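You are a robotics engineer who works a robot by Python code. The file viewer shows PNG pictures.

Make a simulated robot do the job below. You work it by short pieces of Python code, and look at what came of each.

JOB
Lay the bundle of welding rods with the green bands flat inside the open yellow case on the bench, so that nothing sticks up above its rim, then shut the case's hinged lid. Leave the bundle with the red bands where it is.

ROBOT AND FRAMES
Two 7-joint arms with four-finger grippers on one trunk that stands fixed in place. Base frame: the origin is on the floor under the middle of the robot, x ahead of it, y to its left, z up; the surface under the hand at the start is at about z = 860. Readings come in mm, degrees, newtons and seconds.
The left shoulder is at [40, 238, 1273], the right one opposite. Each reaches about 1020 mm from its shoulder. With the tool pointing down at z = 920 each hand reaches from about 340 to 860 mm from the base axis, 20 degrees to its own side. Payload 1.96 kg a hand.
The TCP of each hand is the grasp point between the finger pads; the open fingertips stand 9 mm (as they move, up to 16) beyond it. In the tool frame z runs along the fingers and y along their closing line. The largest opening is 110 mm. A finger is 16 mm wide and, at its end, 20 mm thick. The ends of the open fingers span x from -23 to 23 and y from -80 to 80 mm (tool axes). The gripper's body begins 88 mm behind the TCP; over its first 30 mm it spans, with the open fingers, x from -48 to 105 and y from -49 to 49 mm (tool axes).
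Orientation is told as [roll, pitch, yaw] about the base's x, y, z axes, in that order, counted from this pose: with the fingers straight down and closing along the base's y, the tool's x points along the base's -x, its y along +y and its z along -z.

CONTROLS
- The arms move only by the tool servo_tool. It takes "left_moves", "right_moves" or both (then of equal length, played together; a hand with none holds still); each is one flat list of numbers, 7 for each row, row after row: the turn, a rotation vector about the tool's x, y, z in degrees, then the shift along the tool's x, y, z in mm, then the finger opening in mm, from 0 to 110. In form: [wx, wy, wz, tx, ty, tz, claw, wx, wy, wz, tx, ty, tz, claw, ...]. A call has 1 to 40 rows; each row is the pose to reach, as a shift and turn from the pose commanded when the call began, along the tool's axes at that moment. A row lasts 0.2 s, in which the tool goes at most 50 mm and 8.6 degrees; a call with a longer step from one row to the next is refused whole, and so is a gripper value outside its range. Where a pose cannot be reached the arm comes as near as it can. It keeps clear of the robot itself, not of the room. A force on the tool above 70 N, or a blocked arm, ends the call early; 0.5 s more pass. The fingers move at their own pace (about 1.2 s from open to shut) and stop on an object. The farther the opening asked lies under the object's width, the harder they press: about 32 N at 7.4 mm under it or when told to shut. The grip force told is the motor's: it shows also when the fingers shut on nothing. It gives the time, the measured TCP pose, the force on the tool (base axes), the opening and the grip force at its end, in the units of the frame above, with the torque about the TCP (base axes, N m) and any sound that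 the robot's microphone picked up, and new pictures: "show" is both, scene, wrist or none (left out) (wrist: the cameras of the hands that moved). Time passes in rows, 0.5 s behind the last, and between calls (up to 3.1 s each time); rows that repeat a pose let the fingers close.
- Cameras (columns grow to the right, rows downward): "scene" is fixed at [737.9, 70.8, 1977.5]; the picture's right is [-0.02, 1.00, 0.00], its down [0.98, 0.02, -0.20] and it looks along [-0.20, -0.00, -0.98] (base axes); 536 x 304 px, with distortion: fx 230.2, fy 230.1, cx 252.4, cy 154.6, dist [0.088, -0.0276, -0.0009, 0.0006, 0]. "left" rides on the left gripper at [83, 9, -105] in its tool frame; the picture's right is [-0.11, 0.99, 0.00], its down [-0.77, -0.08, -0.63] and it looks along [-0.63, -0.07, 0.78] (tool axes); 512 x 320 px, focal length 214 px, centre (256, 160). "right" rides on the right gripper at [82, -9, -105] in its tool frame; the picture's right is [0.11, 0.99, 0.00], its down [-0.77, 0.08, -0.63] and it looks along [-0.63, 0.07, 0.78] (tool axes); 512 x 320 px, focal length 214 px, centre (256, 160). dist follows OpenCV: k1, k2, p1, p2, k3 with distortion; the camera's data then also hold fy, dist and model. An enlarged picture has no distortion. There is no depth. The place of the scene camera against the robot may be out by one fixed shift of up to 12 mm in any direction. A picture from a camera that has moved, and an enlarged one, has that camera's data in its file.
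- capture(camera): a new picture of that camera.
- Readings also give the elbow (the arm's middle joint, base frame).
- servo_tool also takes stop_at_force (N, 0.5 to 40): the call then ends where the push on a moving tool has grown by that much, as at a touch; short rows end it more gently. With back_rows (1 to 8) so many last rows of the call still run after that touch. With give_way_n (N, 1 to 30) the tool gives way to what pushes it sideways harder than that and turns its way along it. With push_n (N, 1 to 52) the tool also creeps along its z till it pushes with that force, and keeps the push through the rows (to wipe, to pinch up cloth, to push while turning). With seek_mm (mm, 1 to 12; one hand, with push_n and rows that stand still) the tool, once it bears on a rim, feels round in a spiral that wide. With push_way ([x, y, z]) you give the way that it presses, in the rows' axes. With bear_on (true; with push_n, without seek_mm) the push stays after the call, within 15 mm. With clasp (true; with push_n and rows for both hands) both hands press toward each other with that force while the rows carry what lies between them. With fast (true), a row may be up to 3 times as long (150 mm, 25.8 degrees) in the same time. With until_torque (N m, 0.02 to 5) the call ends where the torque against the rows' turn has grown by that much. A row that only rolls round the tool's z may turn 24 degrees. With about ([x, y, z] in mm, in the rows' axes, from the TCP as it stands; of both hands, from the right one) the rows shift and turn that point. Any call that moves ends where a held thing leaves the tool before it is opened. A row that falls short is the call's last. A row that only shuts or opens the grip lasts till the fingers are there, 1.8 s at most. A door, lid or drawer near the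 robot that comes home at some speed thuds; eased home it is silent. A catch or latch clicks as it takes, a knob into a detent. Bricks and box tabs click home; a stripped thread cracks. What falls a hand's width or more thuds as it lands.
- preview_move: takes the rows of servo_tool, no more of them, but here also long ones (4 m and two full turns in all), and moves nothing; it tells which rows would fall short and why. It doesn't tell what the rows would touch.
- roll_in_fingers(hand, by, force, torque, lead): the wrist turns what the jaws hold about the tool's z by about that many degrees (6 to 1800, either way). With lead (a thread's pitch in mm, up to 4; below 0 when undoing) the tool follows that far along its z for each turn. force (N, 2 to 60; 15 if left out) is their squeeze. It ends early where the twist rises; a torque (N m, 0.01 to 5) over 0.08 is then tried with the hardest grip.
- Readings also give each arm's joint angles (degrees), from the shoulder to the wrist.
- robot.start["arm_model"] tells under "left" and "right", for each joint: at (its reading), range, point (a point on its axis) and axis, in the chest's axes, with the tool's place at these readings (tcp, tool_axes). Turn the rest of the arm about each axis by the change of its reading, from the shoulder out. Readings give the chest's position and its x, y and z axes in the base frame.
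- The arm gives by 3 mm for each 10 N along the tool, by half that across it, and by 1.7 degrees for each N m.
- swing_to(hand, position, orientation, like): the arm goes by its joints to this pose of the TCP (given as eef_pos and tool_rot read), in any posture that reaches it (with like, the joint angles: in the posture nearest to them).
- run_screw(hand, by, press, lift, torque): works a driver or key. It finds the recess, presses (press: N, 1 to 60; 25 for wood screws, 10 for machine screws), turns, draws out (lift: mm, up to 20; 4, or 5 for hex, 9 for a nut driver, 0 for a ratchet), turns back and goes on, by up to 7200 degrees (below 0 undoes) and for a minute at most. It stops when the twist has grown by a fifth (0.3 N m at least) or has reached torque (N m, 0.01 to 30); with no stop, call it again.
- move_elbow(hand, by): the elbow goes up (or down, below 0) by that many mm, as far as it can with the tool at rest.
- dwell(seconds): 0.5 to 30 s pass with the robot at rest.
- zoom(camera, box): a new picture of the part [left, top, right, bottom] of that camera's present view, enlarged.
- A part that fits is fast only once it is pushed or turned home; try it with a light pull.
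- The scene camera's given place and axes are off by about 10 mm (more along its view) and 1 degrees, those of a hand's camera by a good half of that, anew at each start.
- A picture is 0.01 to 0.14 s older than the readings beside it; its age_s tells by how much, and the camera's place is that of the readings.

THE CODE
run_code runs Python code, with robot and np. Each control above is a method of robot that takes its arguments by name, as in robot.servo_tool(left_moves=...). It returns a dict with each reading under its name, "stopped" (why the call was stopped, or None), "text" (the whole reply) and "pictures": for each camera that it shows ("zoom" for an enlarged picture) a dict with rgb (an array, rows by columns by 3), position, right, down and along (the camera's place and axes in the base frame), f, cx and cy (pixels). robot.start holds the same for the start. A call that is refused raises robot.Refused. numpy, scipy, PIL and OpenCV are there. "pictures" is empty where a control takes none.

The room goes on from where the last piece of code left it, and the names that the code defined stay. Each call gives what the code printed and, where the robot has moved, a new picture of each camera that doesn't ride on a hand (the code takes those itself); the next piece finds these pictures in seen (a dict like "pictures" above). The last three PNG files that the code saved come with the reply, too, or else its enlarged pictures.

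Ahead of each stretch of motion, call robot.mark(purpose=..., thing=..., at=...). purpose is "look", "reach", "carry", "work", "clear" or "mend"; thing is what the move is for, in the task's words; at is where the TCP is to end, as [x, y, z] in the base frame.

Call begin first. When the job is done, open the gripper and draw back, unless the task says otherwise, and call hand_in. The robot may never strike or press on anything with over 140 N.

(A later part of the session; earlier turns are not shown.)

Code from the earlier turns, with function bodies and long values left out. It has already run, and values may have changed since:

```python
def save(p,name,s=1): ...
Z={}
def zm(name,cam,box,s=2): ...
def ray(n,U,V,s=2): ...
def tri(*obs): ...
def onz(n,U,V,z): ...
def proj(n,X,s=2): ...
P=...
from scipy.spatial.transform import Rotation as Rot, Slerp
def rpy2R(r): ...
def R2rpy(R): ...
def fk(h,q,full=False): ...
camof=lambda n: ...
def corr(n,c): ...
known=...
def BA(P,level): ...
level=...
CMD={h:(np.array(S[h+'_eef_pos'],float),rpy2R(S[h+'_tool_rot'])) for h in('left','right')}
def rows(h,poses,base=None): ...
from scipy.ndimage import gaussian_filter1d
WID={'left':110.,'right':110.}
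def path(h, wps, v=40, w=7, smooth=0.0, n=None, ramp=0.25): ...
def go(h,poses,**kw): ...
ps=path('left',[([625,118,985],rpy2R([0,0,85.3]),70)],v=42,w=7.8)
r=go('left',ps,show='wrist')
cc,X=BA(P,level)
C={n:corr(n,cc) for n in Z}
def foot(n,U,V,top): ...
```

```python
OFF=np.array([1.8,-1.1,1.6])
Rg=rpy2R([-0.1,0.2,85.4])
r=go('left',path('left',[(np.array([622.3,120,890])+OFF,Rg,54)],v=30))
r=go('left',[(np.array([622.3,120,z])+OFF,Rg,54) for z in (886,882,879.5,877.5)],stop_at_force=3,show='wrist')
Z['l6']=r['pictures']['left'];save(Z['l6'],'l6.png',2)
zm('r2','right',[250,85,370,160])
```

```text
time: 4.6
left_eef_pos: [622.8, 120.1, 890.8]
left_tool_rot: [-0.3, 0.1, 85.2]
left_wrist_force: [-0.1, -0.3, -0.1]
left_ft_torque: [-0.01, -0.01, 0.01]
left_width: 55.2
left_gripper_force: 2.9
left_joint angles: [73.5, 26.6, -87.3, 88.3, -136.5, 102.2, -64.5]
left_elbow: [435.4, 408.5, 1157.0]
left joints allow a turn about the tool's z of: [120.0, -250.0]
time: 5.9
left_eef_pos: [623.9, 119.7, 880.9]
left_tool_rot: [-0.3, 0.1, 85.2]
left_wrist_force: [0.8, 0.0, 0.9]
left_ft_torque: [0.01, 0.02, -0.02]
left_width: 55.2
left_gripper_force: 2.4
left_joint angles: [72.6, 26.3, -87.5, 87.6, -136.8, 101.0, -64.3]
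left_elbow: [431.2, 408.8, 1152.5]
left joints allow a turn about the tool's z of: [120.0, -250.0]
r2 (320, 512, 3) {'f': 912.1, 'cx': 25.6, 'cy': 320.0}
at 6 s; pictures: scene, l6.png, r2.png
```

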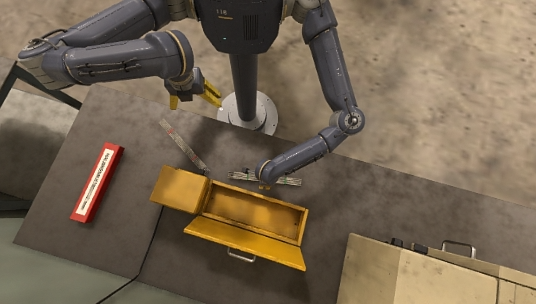

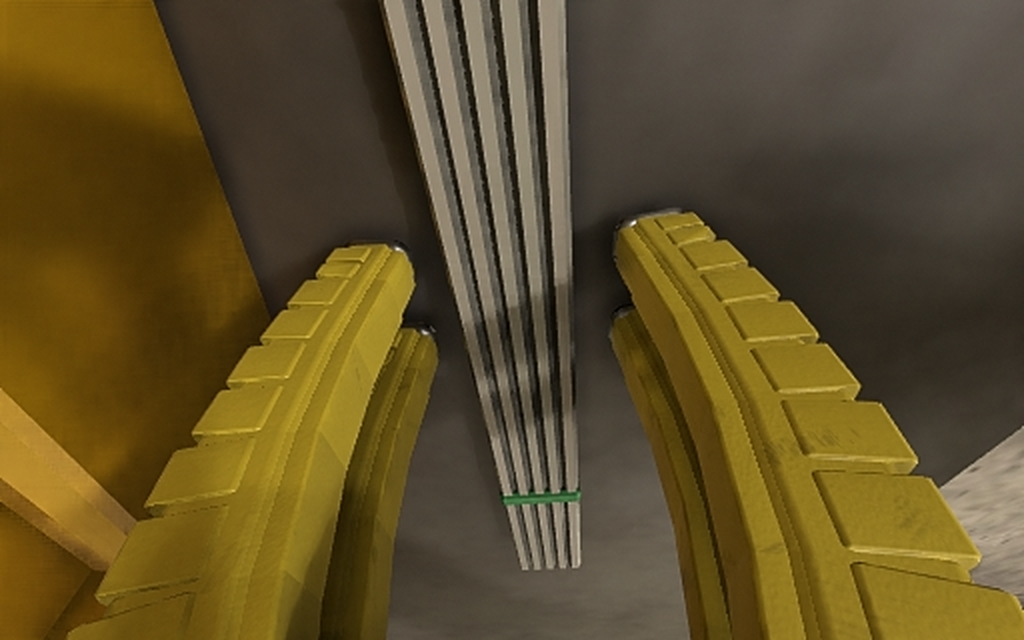

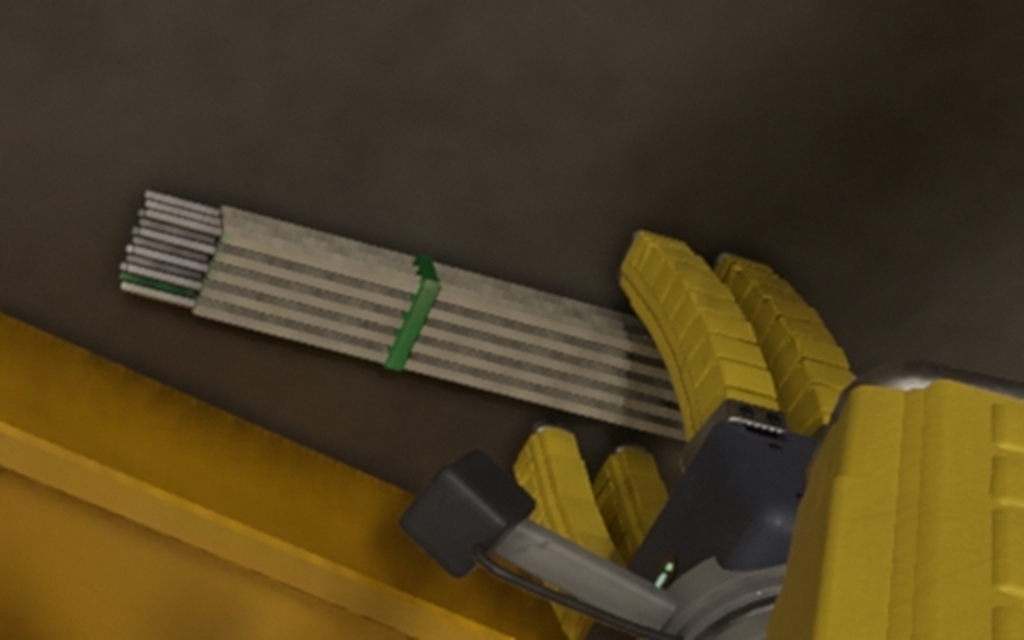

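```python
print(r['stopped'])
P['band2 near top'].append(('l6',579,496));P['band2 far top'].append(('l6',503,501))
P['end near top'].append(('l6',580,567));P['end far top'].append(('l6',523,570.5))
cc,X=BA(P,level)
for k in X: print(k,X[k])
C={n:corr(n,cc) for n in Z}
print('feet',foot('l1',903,372,X['case near-left top']),foot('l1',881,137,X['end near top']),foot('l1',712,126,X['band2 near top']),foot('l1',296,103,X['band1 near top']))
for k in ('band2 near top','band2 far top','end near top','end far top'): print(k,tri(*P[k][1:]),tri(*P[k][2:]))
p=np.array(r['left_eef_pos']);R=rpy2R(r['left_tool_rot'])
for q in ([23,27.5,12],[23,-27.5,12],[-7,27.5,12],[-7,-27.5,12]): print(proj('l6',p+R@q),proj(C['l6'],p+R@q))
```

```text
None
cost 15.125084481929203 [[-8.   1.5  6.5  0.2 -0.1 -0.5]
 [-1.4 -5.2 19.1 -0.4  0.   0.2]
 [ 2.4  2.   0.1 -0.2  0.3 -0.1]]
band1 near top [601.5  39.  875.2]
band1 far top [633.8  36.7 875.2]
band2 near top [615.5 218.4 875.2]
band2 far top [647.7 216.  875.3]
end near top [622.1 292.5 874.5]
end far top [652.8 290.4 874.6]
tip far top [623.  -57.3 874.3]
case near-left top [758.1 310.4 925. ]
case far-left top [910.9 268.8 924.9]
screw left [827.4 261.3 872.7]
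floor far-left [891.8 258.7 871.6]
lid low left [915.1 266.2 933.2]
lid top left [ 954.5  256.1 1082. ]
lid top right [ 836.7 -183.3 1081.9]
lid low right [ 796.9 -167.8  933.4]
near right inner top [ 656.1 -119.9  924.9]
far right inner top [ 782.9 -154.1  924.8]
ctrl top far left [ 784.8 -178.3  980.6]
ctrl top near left [ 634.7 -141.5  992.1]
feet [757.8 311.7 859.3] [622.1 292.3 859.4] [615.5 218.2 859.1] [601.3  38.7 858.6]
band2 near top (array([611. , 218.9, 883.7]), array([3.2, 2.4, 3.1])) (array([612.1, 209.4, 892.1]), array([0.5, 0.5]))
band2 far top (array([644.8, 216.6, 883.9]), array([3.1, 2.3, 3.1])) (array([644.1, 207.1, 892.4]), array([0.6, 0.6]))
end near top (array([617.5, 294.4, 883.8]), array([3.6, 2.5, 3.2])) (array([618.5, 282.6, 891.6]), array([0.6, 0.6]))
end far top (array([649.3, 292.4, 884.1]), array([3.4, 2.6, 3.2])) (array([648.6, 280.1, 892.1]), array([0.8, 0.8]))
[592.5 225.4] [612.2 225.9]
[410.5 243.1] [397.8 247.3]
[591.6 305.8] [608.2 318.2]
[432.5 319.4] [425.3 333.8]
at 6 s; pictures: none, as the robot has not moved
```

```python
p=CMD['left'][0].copy()
r=go('left',[(p+[-0.3,0,-2.5],Rg,48),(p+[-0.5,0,-4.5],Rg,42)]+[(p+[-0.5,0,-4.5],Rg,w) for w in (32,15,15,15)],show='wrist')
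Z['l7']=r['pictures']['left'];save(Z['l7'],'l7.png',2)
zm('r3','right',[250,85,370,160])
```

```text
time: 7.8
left_eef_pos: [624.4, 118.3, 876.2]
left_tool_rot: [-0.2, 0.0, 85.2]
left_wrist_force: [-1.0, 0.5, 3.8]
left_mean force: [-0.62, 0.35, 2.67]
left_ft_torque: [0.01, 0.08, 0.03]
left_width: 28.7
left_gripper_force: 34.0
left_joint angles: [72.4, 26.0, -87.6, 87.1, -136.8, 100.9, -64.4]
left_elbow: [432.1, 403.2, 1150.1]
left joints allow a turn about the tool's z of: [120.0, -250.0]
r3 (320, 512, 3) {'f': 912.1, 'cx': 25.6, 'cy': 320.0}
at 8 s; pictures: scene, l7.png, r3.png
```

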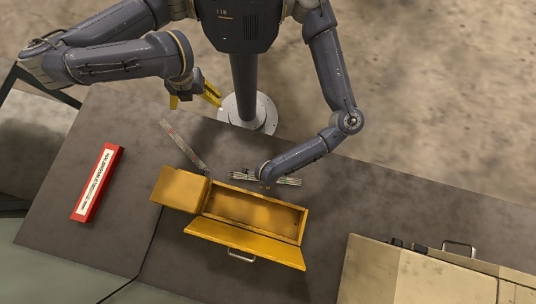

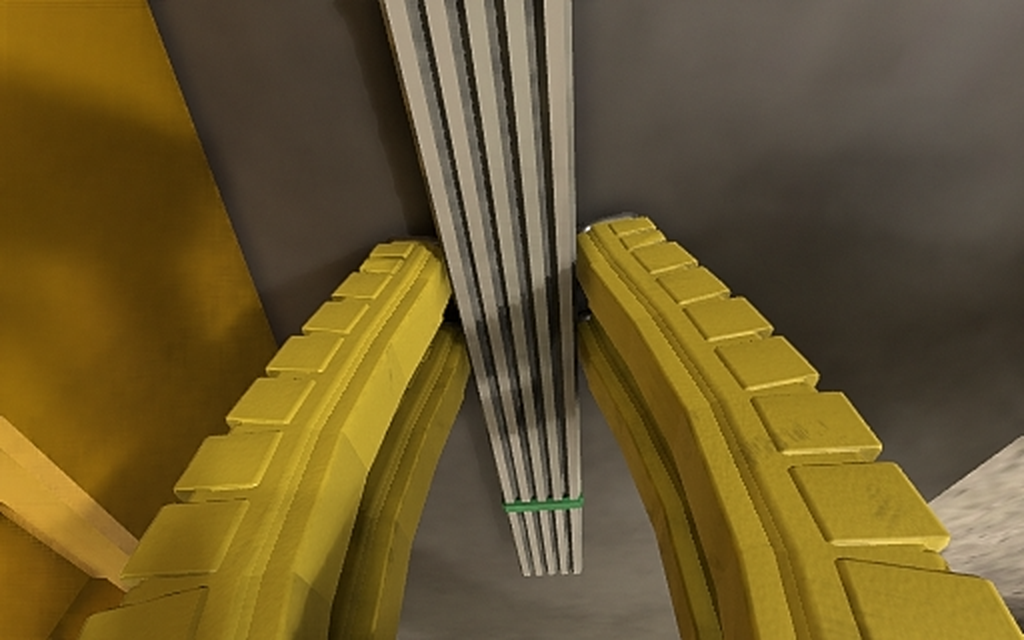

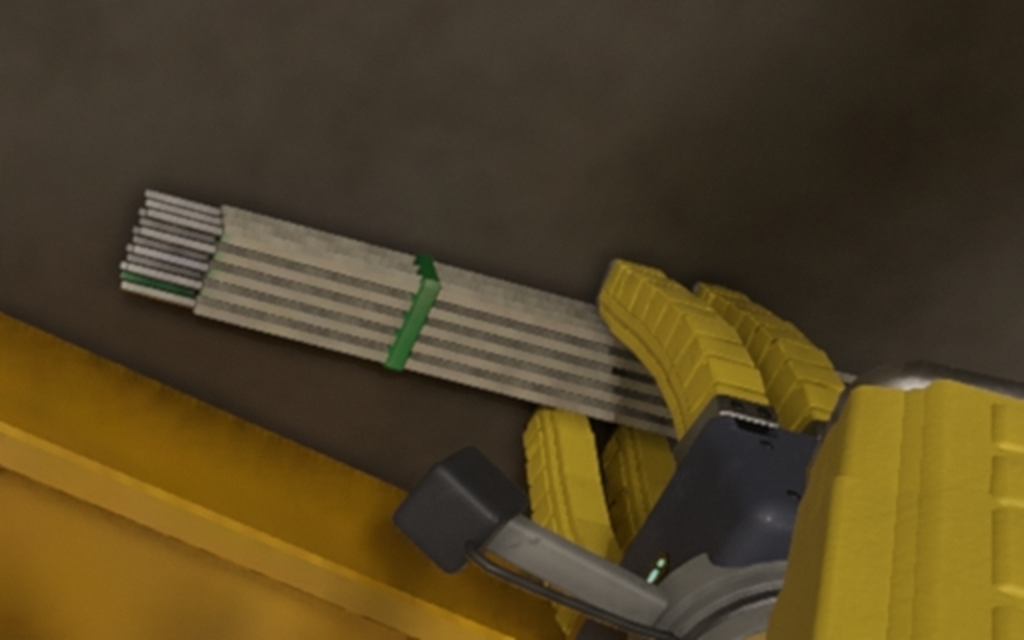

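```python
Rc=rpy2R([0,0.2,75.0])
p=CMD['left'][0].copy()
ps=path('left',[([p[0],p[1],978],Rg,15),([774.5,74,978],Rc,15),([774.5,74,955],Rc,15)],v=26,smooth=0.7,ramp=0.2)
for q in ps: print(q[0])
print(robot.preview_move(left_moves=rows('left',ps+[([774.5,74,884],Rc,15)]))['text'])
robot.mark(purpose='carry',thing='bundle of welding rods with the green bands',at=[774.5,74,888])
r=go('left',ps,show='wrist')
Z['l8']=r['pictures']['left'];save(Z['l8'],'l8.png',2)
zm('r4','right',[210,110,360,210])
zm('s5','scene',[190,170,330,260])
```

```text
[623.6 118.9 879.2]
[623.6 118.9 892.8]
[623.6 118.9 915.2]
[623.7 118.9 940.4]
[626.2 118.1 963.2]
[638.7 114.4 975.5]
[660.7 107.9 977.9]
[684.9 100.7 978. ]
[709.2  93.4 978. ]
[733.4  86.2 977.9]
[756.2  79.4 976.4]
[769.7  75.4 968.1]
[773.6  74.3 958.5]
[774.5  74.  955. ]
every row is in reach
time: 11.1
left_eef_pos: [772.5, 73.3, 956.2]
left_tool_rot: [-0.2, 0.0, 74.9]
left_wrist_force: [-0.2, 0.1, -5.4]
left_ft_torque: [0.06, -0.03, -0.02]
left_width: 27.3
left_gripper_force: 35.3
left_joint angles: [83.2, 6.2, -90.2, 43.3, -125.6, 101.6, -99.3]
left_elbow: [478.2, 254.6, 1220.3]
left joints allow a turn about the tool's z of: [70.0, -280.0]
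r4 (320, 512, 3) {'f': 684.0, 'cx': 163.2, 'cy': 160.0}
s5 (306, 536, 3) {'f': 796.0, 'cx': 242.3, 'cy': -52.9}
at 11 s; pictures: scene, l8.png, r4.png, s5.png
```

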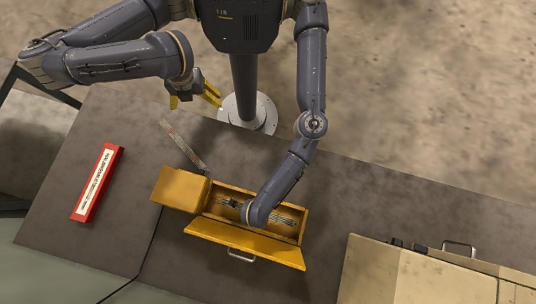

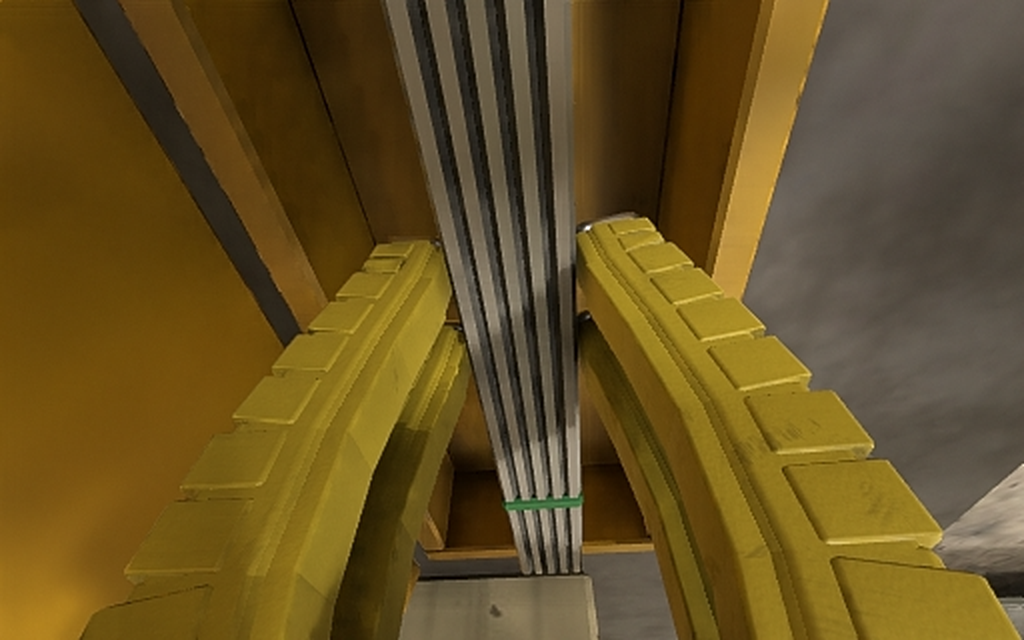

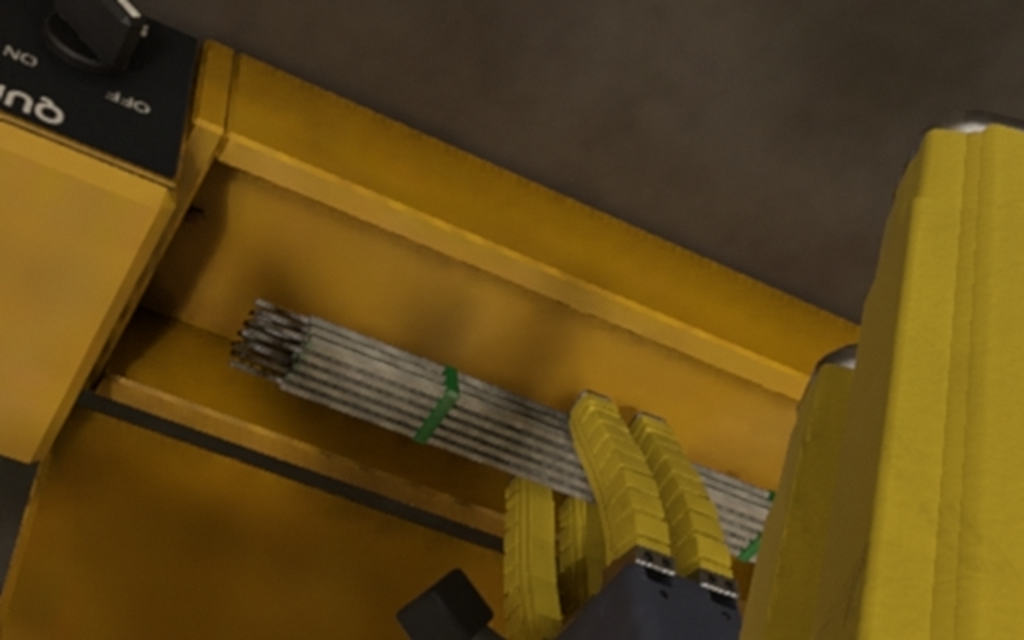

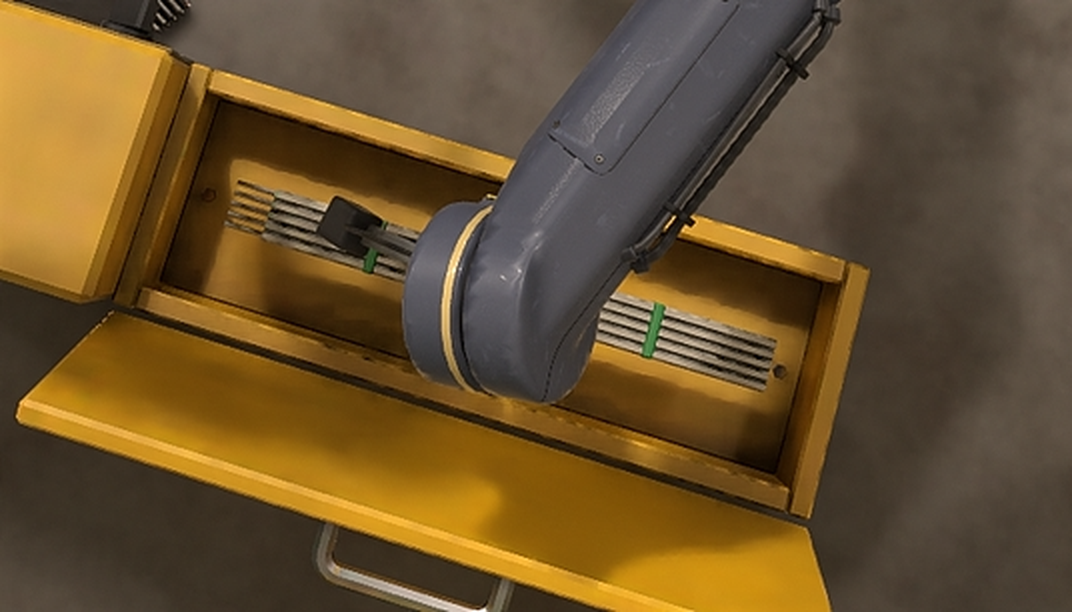

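```python
r=go('left',path('left',[([775.5,73,897],Rc,15)],v=22))
r=go('left',[(np.array([775.5,73,z]),Rc,15) for z in (894,891.5,889,887,885,883,881,879)],stop_at_force=4,show='wrist')
print(r['stopped'])
Z['l9']=r['pictures']['left'];save(Z['l9'],'l9.png',2)
zm('r5','right',[210,110,360,210])
```

```text
time: 12.4
left_eef_pos: [774.0, 72.2, 896.9]
left_tool_rot: [0.0, 0.0, 75.0]
left_wrist_force: [0.7, -0.4, -5.7]
left_ft_torque: [-0.01, -0.01, 0.03]
left_width: 27.3
left_gripper_force: 34.8
left_joint angles: [78.7, 3.4, -90.3, 36.4, -125.1, 96.2, -100.6]
left_elbow: [472.5, 231.1, 1184.0]
left joints allow a turn about the tool's z of: [70.0, -280.0]
time: 13.7
left_eef_pos: [776.3, 71.3, 892.0]
left_tool_rot: [0.0, 0.0, 75.0]
left_wrist_force: [-0.3, -0.3, -3.9]
left_ft_torque: [0.07, 0.01, 0.06]
left_width: 27.3
left_gripper_force: 34.7
left_joint angles: [78.4, 3.1, -90.4, 35.6, -125.0, 95.8, -100.9]
left_elbow: [473.4, 230.5, 1182.0]
left joints allow a turn about the tool's z of: [70.0, -280.0]
stopped in row 4 (left hand): the force on the tool changed by as much as was asked; the commanded pose now lies on the row's line, as far along as the tool got
stopped in row 4 (left hand): the force on the tool changed by as much as was asked; the commanded pose now lies on the row's line, as far along as the tool got
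r5 (320, 512, 3) {'f': 684.0, 'cx': 163.2, 'cy': 160.0}
at 14 s; pictures: scene, l9.png, r5.png
```

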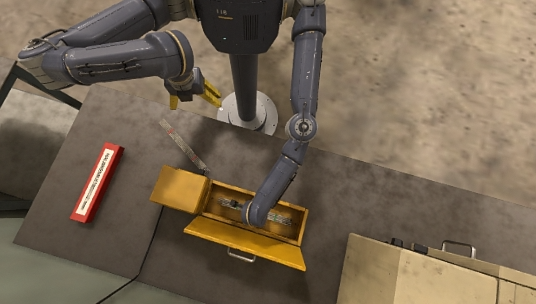

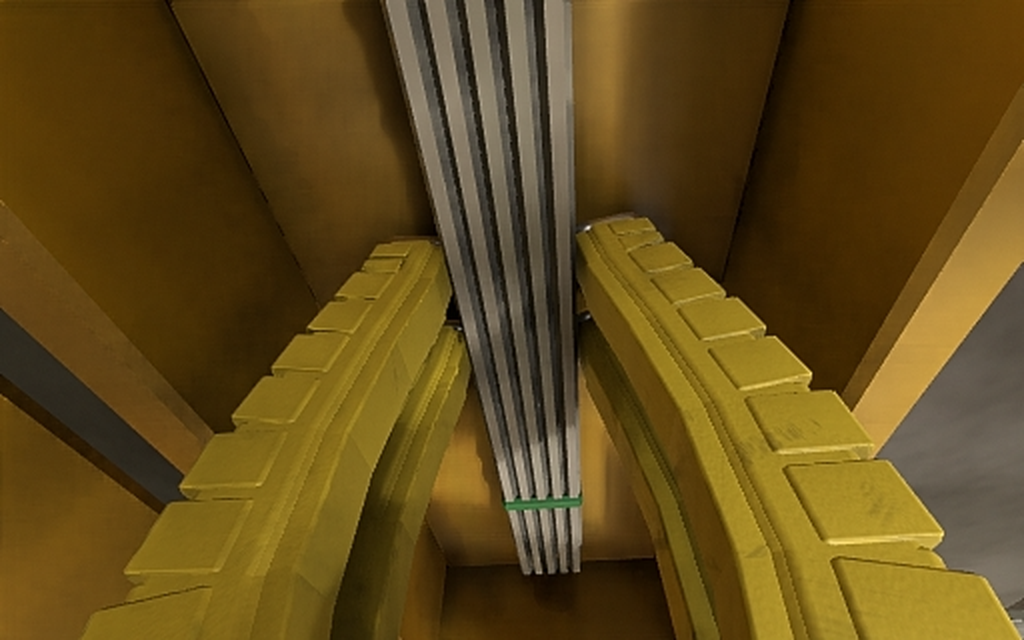

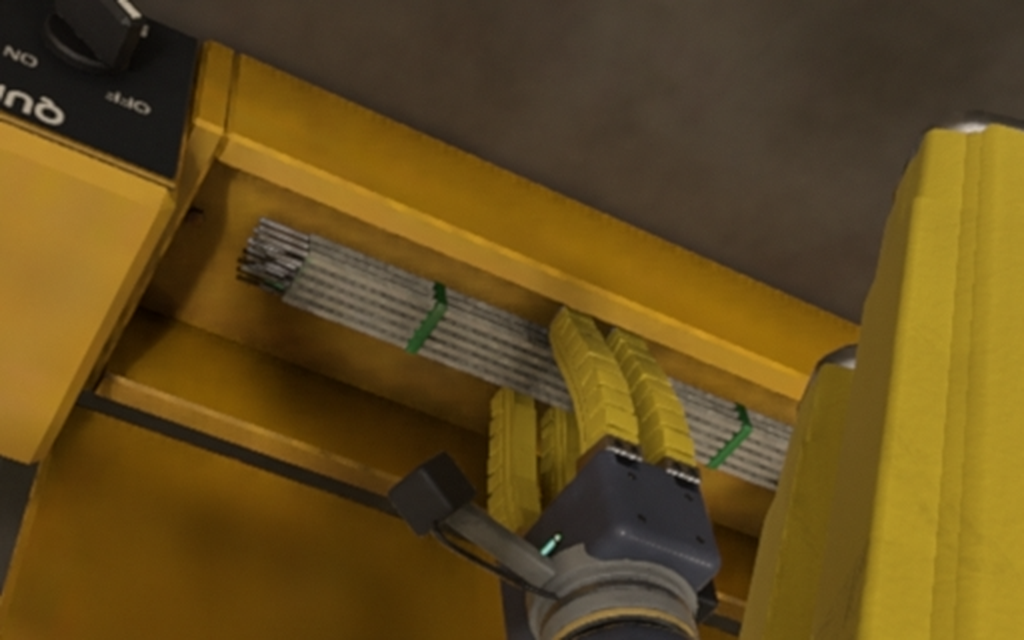

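```python
C={n:corr(n,cc) for n in Z}
p6=np.array([623.9,119.7,880.9]);R6=rpy2R([-0.3,0.1,85.2])
def ontool(n,U,V,p,R,x=23):
    o,d=ray(C[n],U,V);o=R.T@(o-p);d=R.T@d;return o+d*(x-o[0])/d[0]
for uv in [(628,218),(632,232),(700,350),(740,440),(790,600),(680,209),(695,215),(750,243),(810,335),(915,460),(978,560)]: print(uv,ontool('l6',*uv,p6,R6))
for uv in [(395,241),(400,255),(355,350),(320,440),(280,600),(340,246),(290,300),(230,378),(150,500),(100,595)]: print(uv,ontool('l6',*uv,p6,R6))
O=np.array([775.2,69.5,0]);ang=np.radians(15.1);nn=np.array([np.cos(ang),-np.sin(ang),0]);aa=np.array([np.sin(ang),np.cos(ang),0]);ez=np.array([0,0,1.])
toC=lambda X:np.array([(X-O)@nn,(X-O)@aa,X[2]])
frC=lambda n,a,z:O+n*nn+a*aa+z*ez
for k in X: print(k,toC(X[k]))
for z in(1000,1040,1060): print('handle',toC(onz(C['s3'],233,420,z)),toC(onz(C['s3'],415,478,z)))
# long edges seen from l8, l9, scene: intersect in the n-z plane
def line2(*obs):
    A=[];b=[]
    for n,U,V in obs:
        o,d=ray(C[n],U,V);o=toC(o)[[0,2]];d=np.array([d@nn,d[2]]);d/=np.linalg.norm(d);m=np.array([-d[1],d[0]]);A.append(m);b.append(m@o)
    x=np.linalg.lstsq(np.array(A),np.array(b),rcond=None)[0];return x,np.array(A)@x-b
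print('near outer rim',line2(('l8',790,140),('l9',960,345),('s3',660,58)))
print('far outer rim',line2(('l8',205,158),('l9',100,398),('s3',500,292)))
print('lid low',line2(('l8',180,175),('l9',80,452),('s3',500,305),('l2',400,255)))
print('floor far',line2(('l8',335,125),('l9',250,165),('l2',400,149)))
print('floor near',line2(('l8',668,120),('l9',760,135)))
```

```text
(628, 218) [23.  32.1 15.3]
(632, 232) [23.  31.5  7.9]
(700, 350) [ 23.   33.7 -33.8]
(740, 440) [ 23.   33.1 -51.3]
(790, 600) [ 23.   30.4 -70.2]
(680, 209) [23.  45.8 17.4]
(695, 215) [23.  48.2 13.3]
(750, 243) [23.  55.1 -2.1]
(810, 335) [ 23.   52.  -32.3]
(915, 460) [ 23.   52.4 -55.8]
(978, 560) [ 23.   50.6 -67.3]
(395, 241) [ 23.  -29.   15.6]
(400, 255) [ 23.  -26.1   7.9]
(355, 350) [ 23.  -27.8 -26.5]
(320, 440) [ 23.  -27.5 -46.5]
(280, 600) [ 23.  -24.6 -68.1]
(340, 246) [ 23.  -44.2  15.9]
(290, 300) [ 23.  -48.5  -7.6]
(230, 378) [ 23.  -50.2 -31.3]
(150, 500) [ 23.  -49.6 -54.8]
(100, 595) [ 23.  -47.7 -66.8]
band1 near top [-159.8  -74.7  875.2]
band1 far top [-128.   -68.6  875.2]
band2 near top [-193.   102.1  875.2]
band2 far top [-161.3  108.2  875.3]
end near top [-205.9  175.4  874.5]
end far top [-175.7  181.4  874.6]
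tip far top [-113.9 -162.   874.3]
case near-left top [-79.3 228.1 925. ]
case far-left top [ 79.1 227.8 924.9]
screw left [  0.4 198.8 872.7]
floor far-left [ 63.3 213.  871.6]
lid low left [ 83.8 226.4 933.2]
lid top left [ 124.5  226.9 1082. ]
lid top right [ 125.2 -228.1 1081.9]
lid low right [  82.8 -223.4  933.4]
near right inner top [ -65.7 -213.9  924.9]
far right inner top [  65.6 -213.9  924.8]
ctrl top far left [  73.8 -236.8  980.6]
ctrl top near left [ -80.6 -240.3  992.1]
handle [ 173.9  -51.5 1000. ] [ 174.    50.2 1000. ]
handle [ 165.3  -50.  1040. ] [ 165.4   47.4 1040. ]
handle [ 161.   -49.3 1060. ] [ 161.1   46.1 1060. ]
near outer rim (array([-78.4, 926.4]), array([ 1.4, -0.8, -0.7]))
far outer rim (array([ 78.2, 924. ]), array([ 0.9, -0.6, -0.4]))
lid low (array([ 84.2, 930.3]), array([ 2. , -0.3, -0.7, -1.2]))
floor far (array([ 58.6, 875.8]), array([ 0.1, -0.2,  0.1]))
floor near (array([-66. , 866.9]), array([-0.,  0.]))
at 14 s; pictures: none, as the robot has not moved
```

```python
def Rphi(phi):
    f=np.radians(phi);z=np.cos(f)*nn-np.sin(f)*ez;x=-aa
    return np.array([x,np.cross(z,x),z]).T
H=np.array([81.,928.])
def lidpose(th,phi,u,v,w,A=100,L=160,t=6):
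    T=np.radians(th);f=np.radians(phi)
    E=H+L*np.array([-np.cos(T),np.sin(T)])+t*np.array([np.sin(T),np.cos(T)])
    p=E-u*np.array([np.cos(f),-np.sin(f)])-v*np.array([np.sin(f),np.cos(f)])
    return frC(p[0],A,p[1]),Rphi(phi),w
CMD['left']=(np.array([776.,72,890.5]),Rc)
p=CMD['left'][0].copy()
rel=[(p+[0,0,-0.7],Rc,w) for w in (30,40,48,48)]
WID['left']=48
up=path('left',[(p+[0,0,70],Rc,48),(frC(5,35,1040),Rphi(77),54),(frC(62,92,1135),Rphi(60),58),(frC(96,100,1112),Rphi(58),58)],v=34,w=7,smooth=0.5,ramp=0.2)
arc=[lidpose(th,58,-8,14,48) for th in (105.5,90,70,50,30,10,0)]
print([toC(q[0]) for q in up]);print([toC(q[0]) for q in arc])
pv=robot.preview_move(left_moves=rows('left',rel+up+arc))['text'];print(pv)
if pv=='every row is in reach':
    robot.mark(purpose='clear',thing='bundle of welding rods with the green bands',at=[776,72,890])
    r=go('left',rel)
    robot.mark(purpose='reach',thing="the case's hinged lid",at=[float(v) for v in arc[0][0]])
    r=go('left',up,show='wrist')
    Z['l10']=r['pictures']['left'];save(Z['l10'],'l10.png',2)
    zm('r6','right',[180,110,380,270])
    zm('s6','scene',[180,170,330,280])
```

```text
[array([  0.1,   2.6, 897.5]), array([  0.1,   2.6, 918.6]), array([  0.3,   3.8, 950.8]), array([  1.5,  11.9, 982.8]), array([   3.5,   24.4, 1013.8]), array([   9.2,   37.8, 1043.3]), array([  22.8,   52.8, 1069.7]), array([  38.2,   68.2, 1095.3]), array([  53.9,   83.2, 1119.3]), array([  74. ,   94.1, 1124.8]), array([  90.4,   98.6, 1115.7]), array([  96.,  100., 1112.])]
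[array([ 121.9,  100. , 1066.4]), array([  79.4,  100. , 1073.8]), array([  24.3,  100. , 1066.2]), array([ -24.9,  100. , 1040.2]), array([-62.2, 100. , 999. ]), array([-83.2, 100. , 947.5]), array([-86.6, 100. , 919.8])]
every row is in reach
time: 15.1
left_eef_pos: [776.3, 72.1, 890.5]
left_tool_rot: [-0.1, 0.0, 75.0]
left_wrist_force: [0.0, -0.1, 1.3]
left_mean force: [-0.02, 0.16, -0.42]
left_ft_torque: [0.01, 0.01, 0.01]
left_width: 48.6
left_gripper_force: 3.0
left_joint angles: [78.3, 3.2, -90.4, 36.0, -125.0, 95.7, -100.6]
left_elbow: [474.2, 230.1, 1183.7]
left joints allow a turn about the tool's z of: [70.0, -280.0]
time: 17.9
left_eef_pos: [892.6, 143.2, 1115.2]
left_tool_rot: [-31.8, 0.0, 74.9]
left_wrist_force: [0.9, -0.2, -0.6]
left_ft_torque: [0.01, 0.0, 0.05]
left_width: 59.8
left_gripper_force: 3.0
left_joint angles: [89.0, 16.7, -80.0, 50.6, -129.7, 78.8, -92.5]
left_elbow: [472.0, 334.2, 1275.5]
left joints allow a turn about the tool's z of: [80.0, -280.0]
r6 (320, 512, 3) {'f': 427.5, 'cx': 208.0, 'cy': 100.0}
s6 (306, 536, 3) {'f': 655.6, 'cx': 260.8, 'cy': -43.6}
at 18 s; pictures: scene, l10.png, r6.png, s6.png
```

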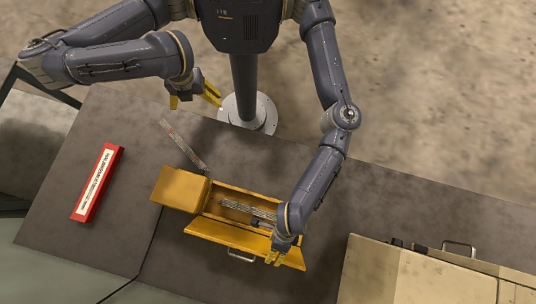

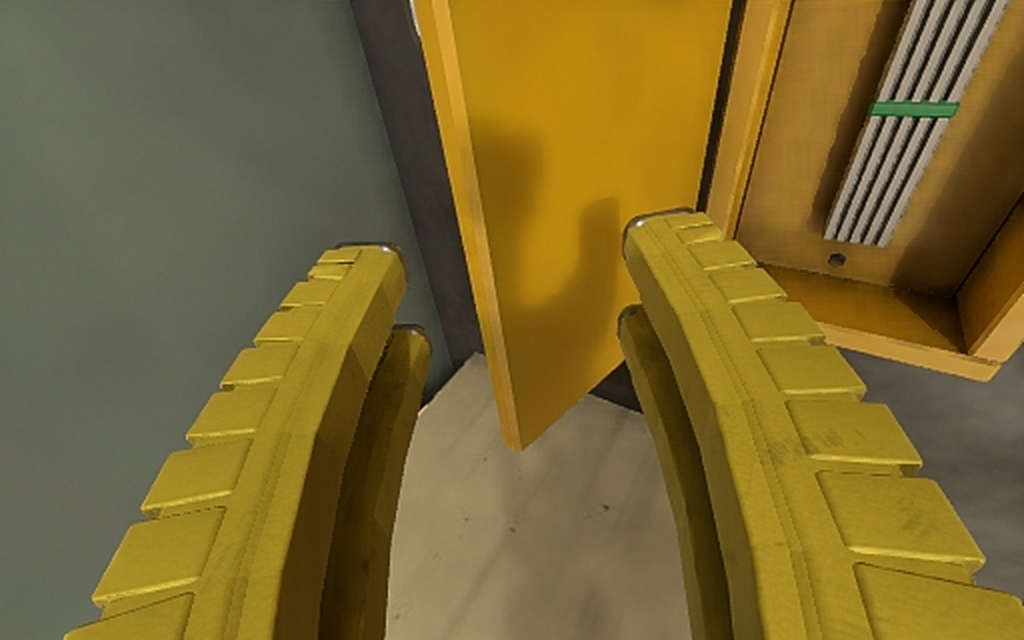

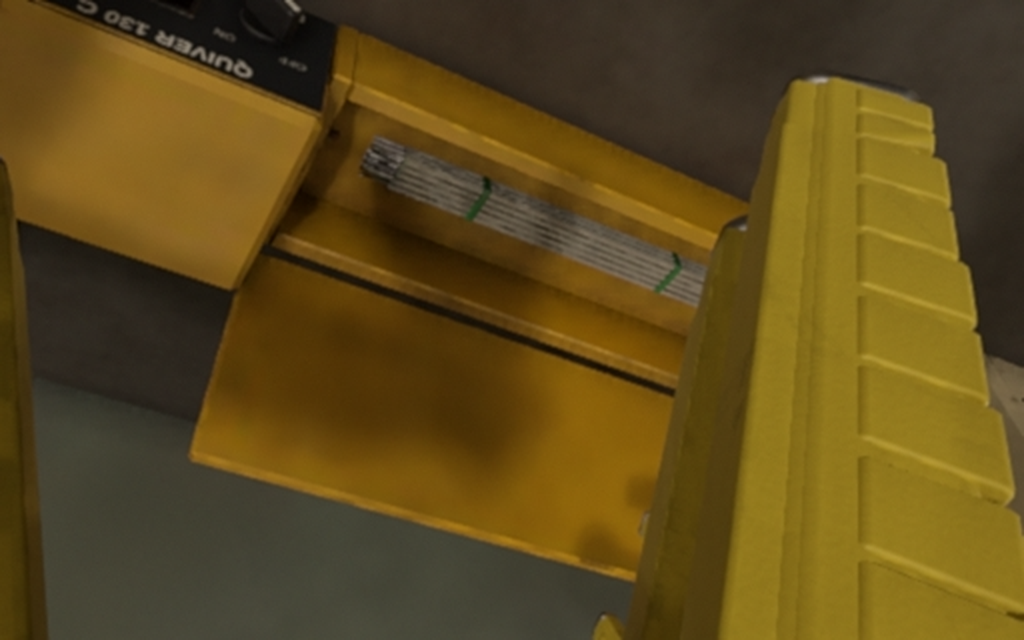

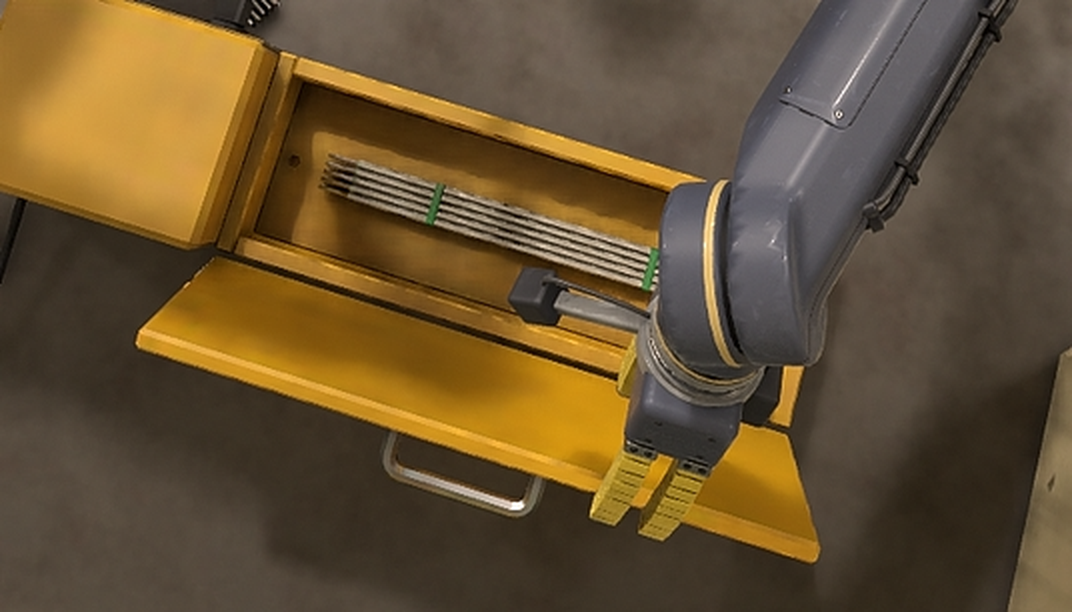

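```python
P['lid top left'].append(('l10',522,450));P['screw left'].append(('l10',836,260));P['case near-left top'].append(('l10',988,381))
cc,X=BA(P,level);C={n:corr(n,cc) for n in Z}
for k in X: print(k,toC(X[k]))
print('lid top inner',line2(('l10',474,170),('s3',600,462),('l2',400,553)))
print('lid top chamfer',line2(('l10',462,170),('s3',598,472)))
print('lid top outer',line2(('l10',449,170),('s3',593,488)))
print('handle',line2(('l10',410,5),('s3',320,463)))
print('lid low',line2(('l10',714,100),('s3',500,305),('l2',400,255),('l9',80,452)))
print(toC(np.array(r['left_eef_pos'])))
```

```text
cost 16.761160446410912 [[-7.9  4.1  3.6  0.3 -0.1 -0.4]
 [-1.6 -3.  17.1 -0.4  0.   0.3]
 [ 2.3  2.5 -0.9 -0.3  0.3 -0.1]]
band1 near top [-159.9  -74.6  878. ]
band1 far top [-128.1  -68.5  878. ]
band2 near top [-192.8  102.4  878.2]
band2 far top [-161.2  108.4  878.3]
end near top [-205.6  175.6  877.5]
end far top [-175.5  181.5  877.6]
tip far top [-114.2 -162.   877.1]
case near-left top [-78.4 228.1 926.9]
case far-left top [ 79.7 227.6 927. ]
screw left [  1.6 198.9 874.4]
floor far-left [ 63.7 212.8 874.1]
lid low left [ 84.2 226.2 935.7]
lid top left [ 126.1  226.6 1083.5]
lid top right [ 125.7 -228.2 1083.5]
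lid low right [  82.7 -223.5  935.9]
near right inner top [ -65.7 -213.9  927. ]
far right inner top [  65.6 -214.   926.8]
ctrl top far left [  73.9 -236.9  982.5]
ctrl top near left [ -80.6 -240.3  994. ]
lid top inner (array([ 125. , 1084.1]), array([-0.8,  0.4,  0.5]))
lid top chamfer (array([ 128.9, 1086.4]), array([-0.,  0.]))
lid top outer (array([ 137.2, 1083.1]), array([ 0., -0.]))
handle (array([ 171.6, 1047.9]), array([0., 0.]))
lid low (array([ 85.3, 933.2]), array([-0.1,  0.1, -0.1,  0.1]))
[  94.1  101.7 1115.2]
at 18 s; pictures: none, as the robot has not moved
```

```python
H=np.array([82.5,929.])
LP=lambda th,phi,u,v,w:lidpose(th,phi,u,v,w,L=162.5,t=7)
ent=path('left',[LP(105.5,58,-9,15,54)],v=20)
ths=[104,101,97,92.5,88,83,78,73,68,63,59,56,55]
arc=[LP(th,58,-9,np.interp(th,[55,70,85,95,105.5],[0,2.5,6.5,10,15]),float(np.interp(th,[55,70,85,95,105.5],[30,30,36,43,52]))) for th in ths]
print(robot.preview_move(left_moves=rows('left',ent+arc))['text'])
robot.mark(purpose='work',thing="the case's hinged lid",at=[float(v) for v in arc[-1][0]])
r=go('left',ent+arc,show='wrist')
Z['l11']=r['pictures']['left'];save(Z['l11'],'l11.png',2)
zm('r7','right',[180,110,380,270])
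zm('s7','scene',[180,160,330,270])
```

```text
every row is in reach
time: 21.7
left_eef_pos: [801.8, 168.4, 1061.6]
left_tool_rot: [-31.8, -0.2, 74.7]
left_wrist_force: [2.0, -0.5, 2.1]
left_ft_torque: [0.0, -0.04, -0.01]
left_width: 31.3
left_gripper_force: 4.7
left_joint angles: [83.6, 30.8, -81.6, 80.6, -138.0, 80.6, -75.9]
left_elbow: [433.5, 436.6, 1232.9]
left joints allow a turn about the tool's z of: [110.0, -260.0]
r7 (320, 512, 3) {'f': 427.5, 'cx': 208.0, 'cy': 100.0}
s7 (306, 536, 3) {'f': 652.7, 'cx': 260.7, 'cy': -15.3}
at 22 s; pictures: scene, l11.png, r7.png, s7.png
```

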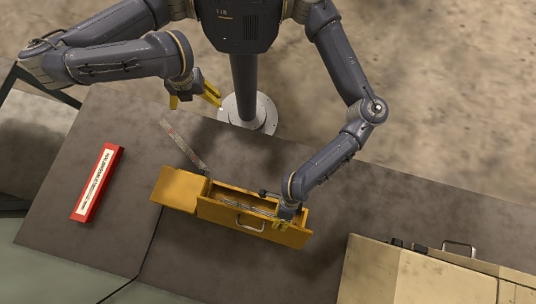

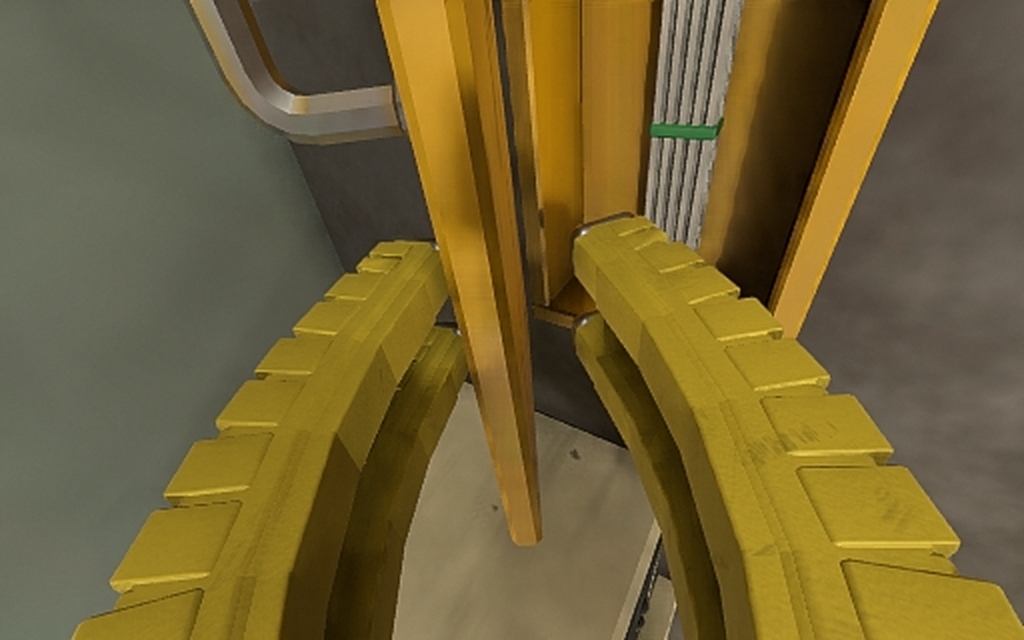

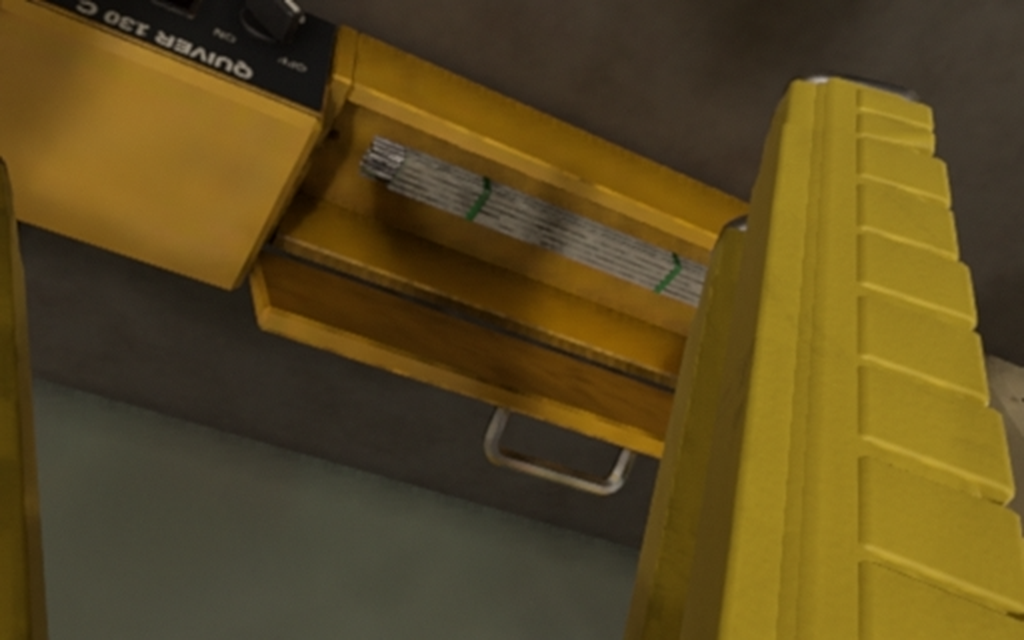

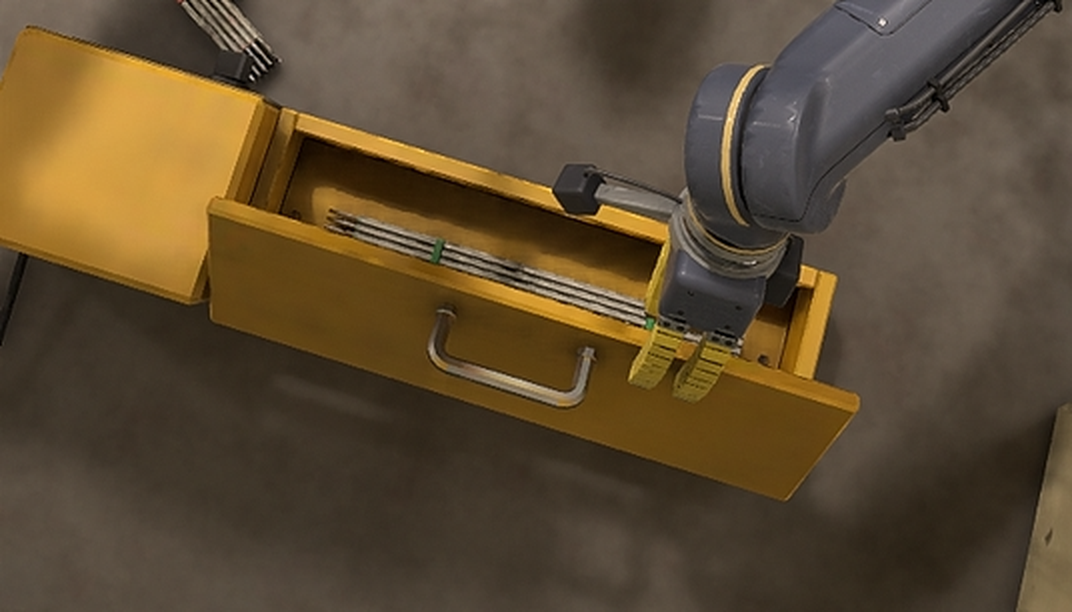

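```python
def tippose(th,phi,w,s=141,A=100):
    T=np.radians(th);f=np.radians(phi)
    c=H+s*np.array([-np.cos(T),np.sin(T)])+20*np.array([np.sin(T),np.cos(T)])
    p=c-10*np.array([np.cos(f),-np.sin(f)])-(w/2+6)*np.array([np.sin(f),np.cos(f)])
    return frC(p[0],A,p[1]),Rphi(phi),float(w)
print(toC(tippose(57.5,58,30)[0]),toC(CMD['left'][0]),toC(np.array(r['left_eef_pos'])))
C={n:corr(n,cc) for n in Z}
print('edge',line2(('l11',460,200),('s7',480,282),('r7',450,380)))
ths=[56,53,48.5,43.5,38.5,33.5,28.5,23.5,19,15,11.5,8.5,6.5,5.5]
arc=[tippose(th,np.interp(th,[5,57],[46,58]),np.interp(th,[5,15,28,57],[46,40,30,30])) for th in ths]
pv=robot.preview_move(left_moves=rows('left',arc+[tippose(-4,46,46)]))['text'];print(pv)
if pv=='every row is in reach':
    robot.mark(purpose='work',thing="the case's hinged lid",at=[float(v) for v in tippose(0,46,46)[0]])
    r=go('left',arc,show='wrist')
    Z['l12']=r['pictures']['left'];save(Z['l12'],'l12.png',2)
    zm('r8','right',[200,105,360,205])
```

```text
[   0.5  100.  1056. ] [  -0.2  100.  1058.5] [  -0.1  102.4 1061.6]
edge (array([  -0.2, 1072.8]), array([ 0.3, -0. , -0.2]))
every row is in reach
time: 24.7
left_eef_pos: [720.3, 189.3, 951.4]
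left_tool_rot: [-43.9, 0.0, 75.0]
left_wrist_force: [1.1, 0.0, 0.6]
left_ft_torque: [0.04, 0.0, 0.0]
left_width: 46.9
left_gripper_force: 3.5
left_joint angles: [67.2, 41.8, -80.9, 102.1, -161.2, 68.3, -53.4]
left_elbow: [368.5, 508.0, 1144.2]
left joints allow a turn about the tool's z of: [180.0, -230.0]
r8 (320, 512, 3) {'f': 684.0, 'cx': 179.2, 'cy': 176.0}
at 25 s; pictures: scene, l12.png, r8.png
```

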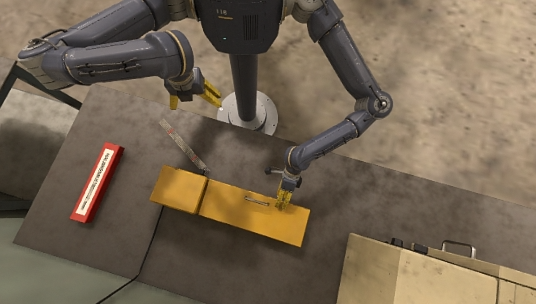

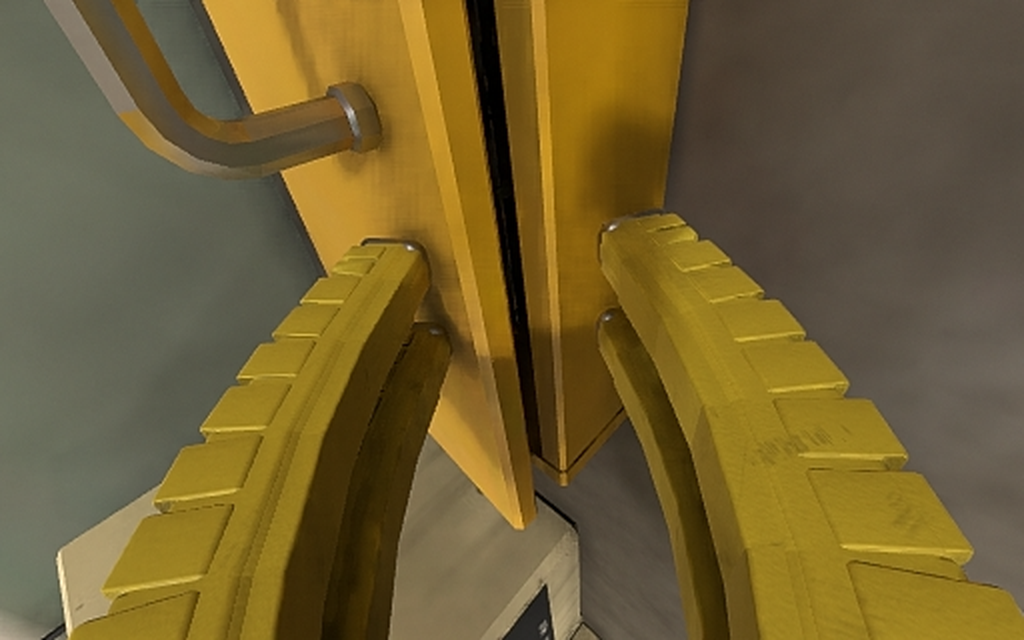

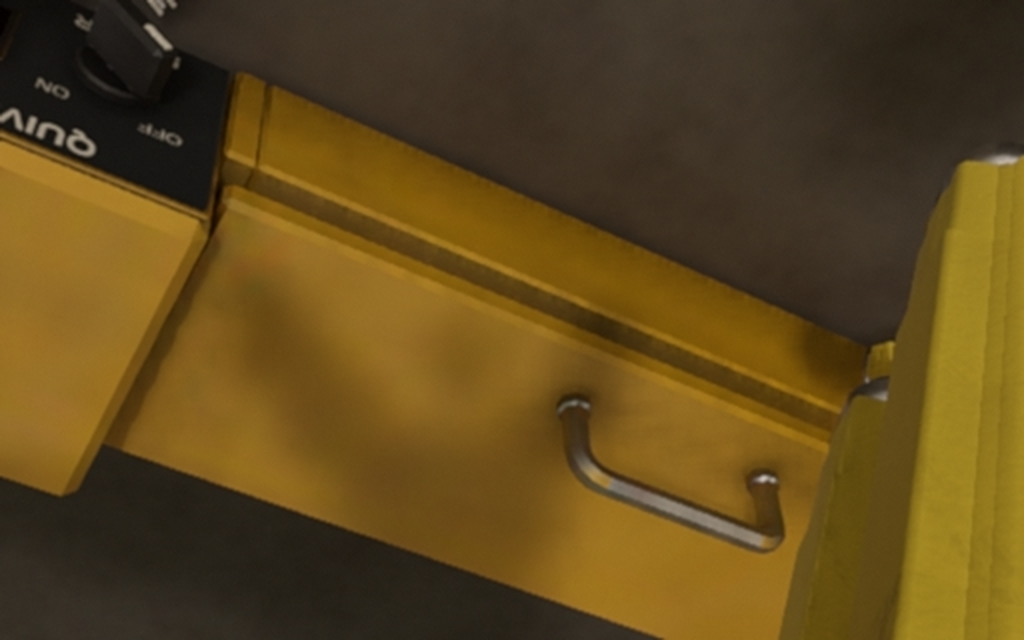

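```python
arc=[tippose(th,np.interp(th,[0,5.5],[49,46]),46) for th in (4,2.5,1.2,0.2,-0.6,-1.3,-2,-2.7,-3.4,-4.1,-4.8)]
print(robot.preview_move(left_moves=rows('left',arc))['text'])
r=go('left',arc,stop_at_force=8,show='wrist')
Z['l13']=r['pictures']['left'];save(Z['l13'],'l13.png',2)
zm('r9','right',[200,105,360,205])
zm('l14','left',[220,190,320,260])
```

```text
every row is in reach
time: 27.0
left_eef_pos: [716.2, 190.0, 938.9]
left_tool_rot: [-41.5, -0.1, 74.9]
left_wrist_force: [0.7, -0.2, 2.3]
left_ft_torque: [0.0, -0.06, -0.04]
left_width: 46.9
left_gripper_force: 4.4
left_joint angles: [67.3, 41.2, -81.6, 101.0, -159.5, 69.1, -54.6]
left_elbow: [371.6, 502.9, 1141.4]
left joints allow a turn about the tool's z of: [180.0, -240.0]
heard: thud
stopped in row 9 (left hand): the force on the tool changed by as much as was asked; the commanded pose now lies on the row's line, as far along as the tool got
r9 (320, 512, 3) {'f': 684.0, 'cx': 179.2, 'cy': 176.0}
l14 (320, 512, 3) {'f': 977.2, 'cx': 192.0, 'cy': -137.1}
at 27 s; pictures: scene, l13.png, r9.png, l14.png
```

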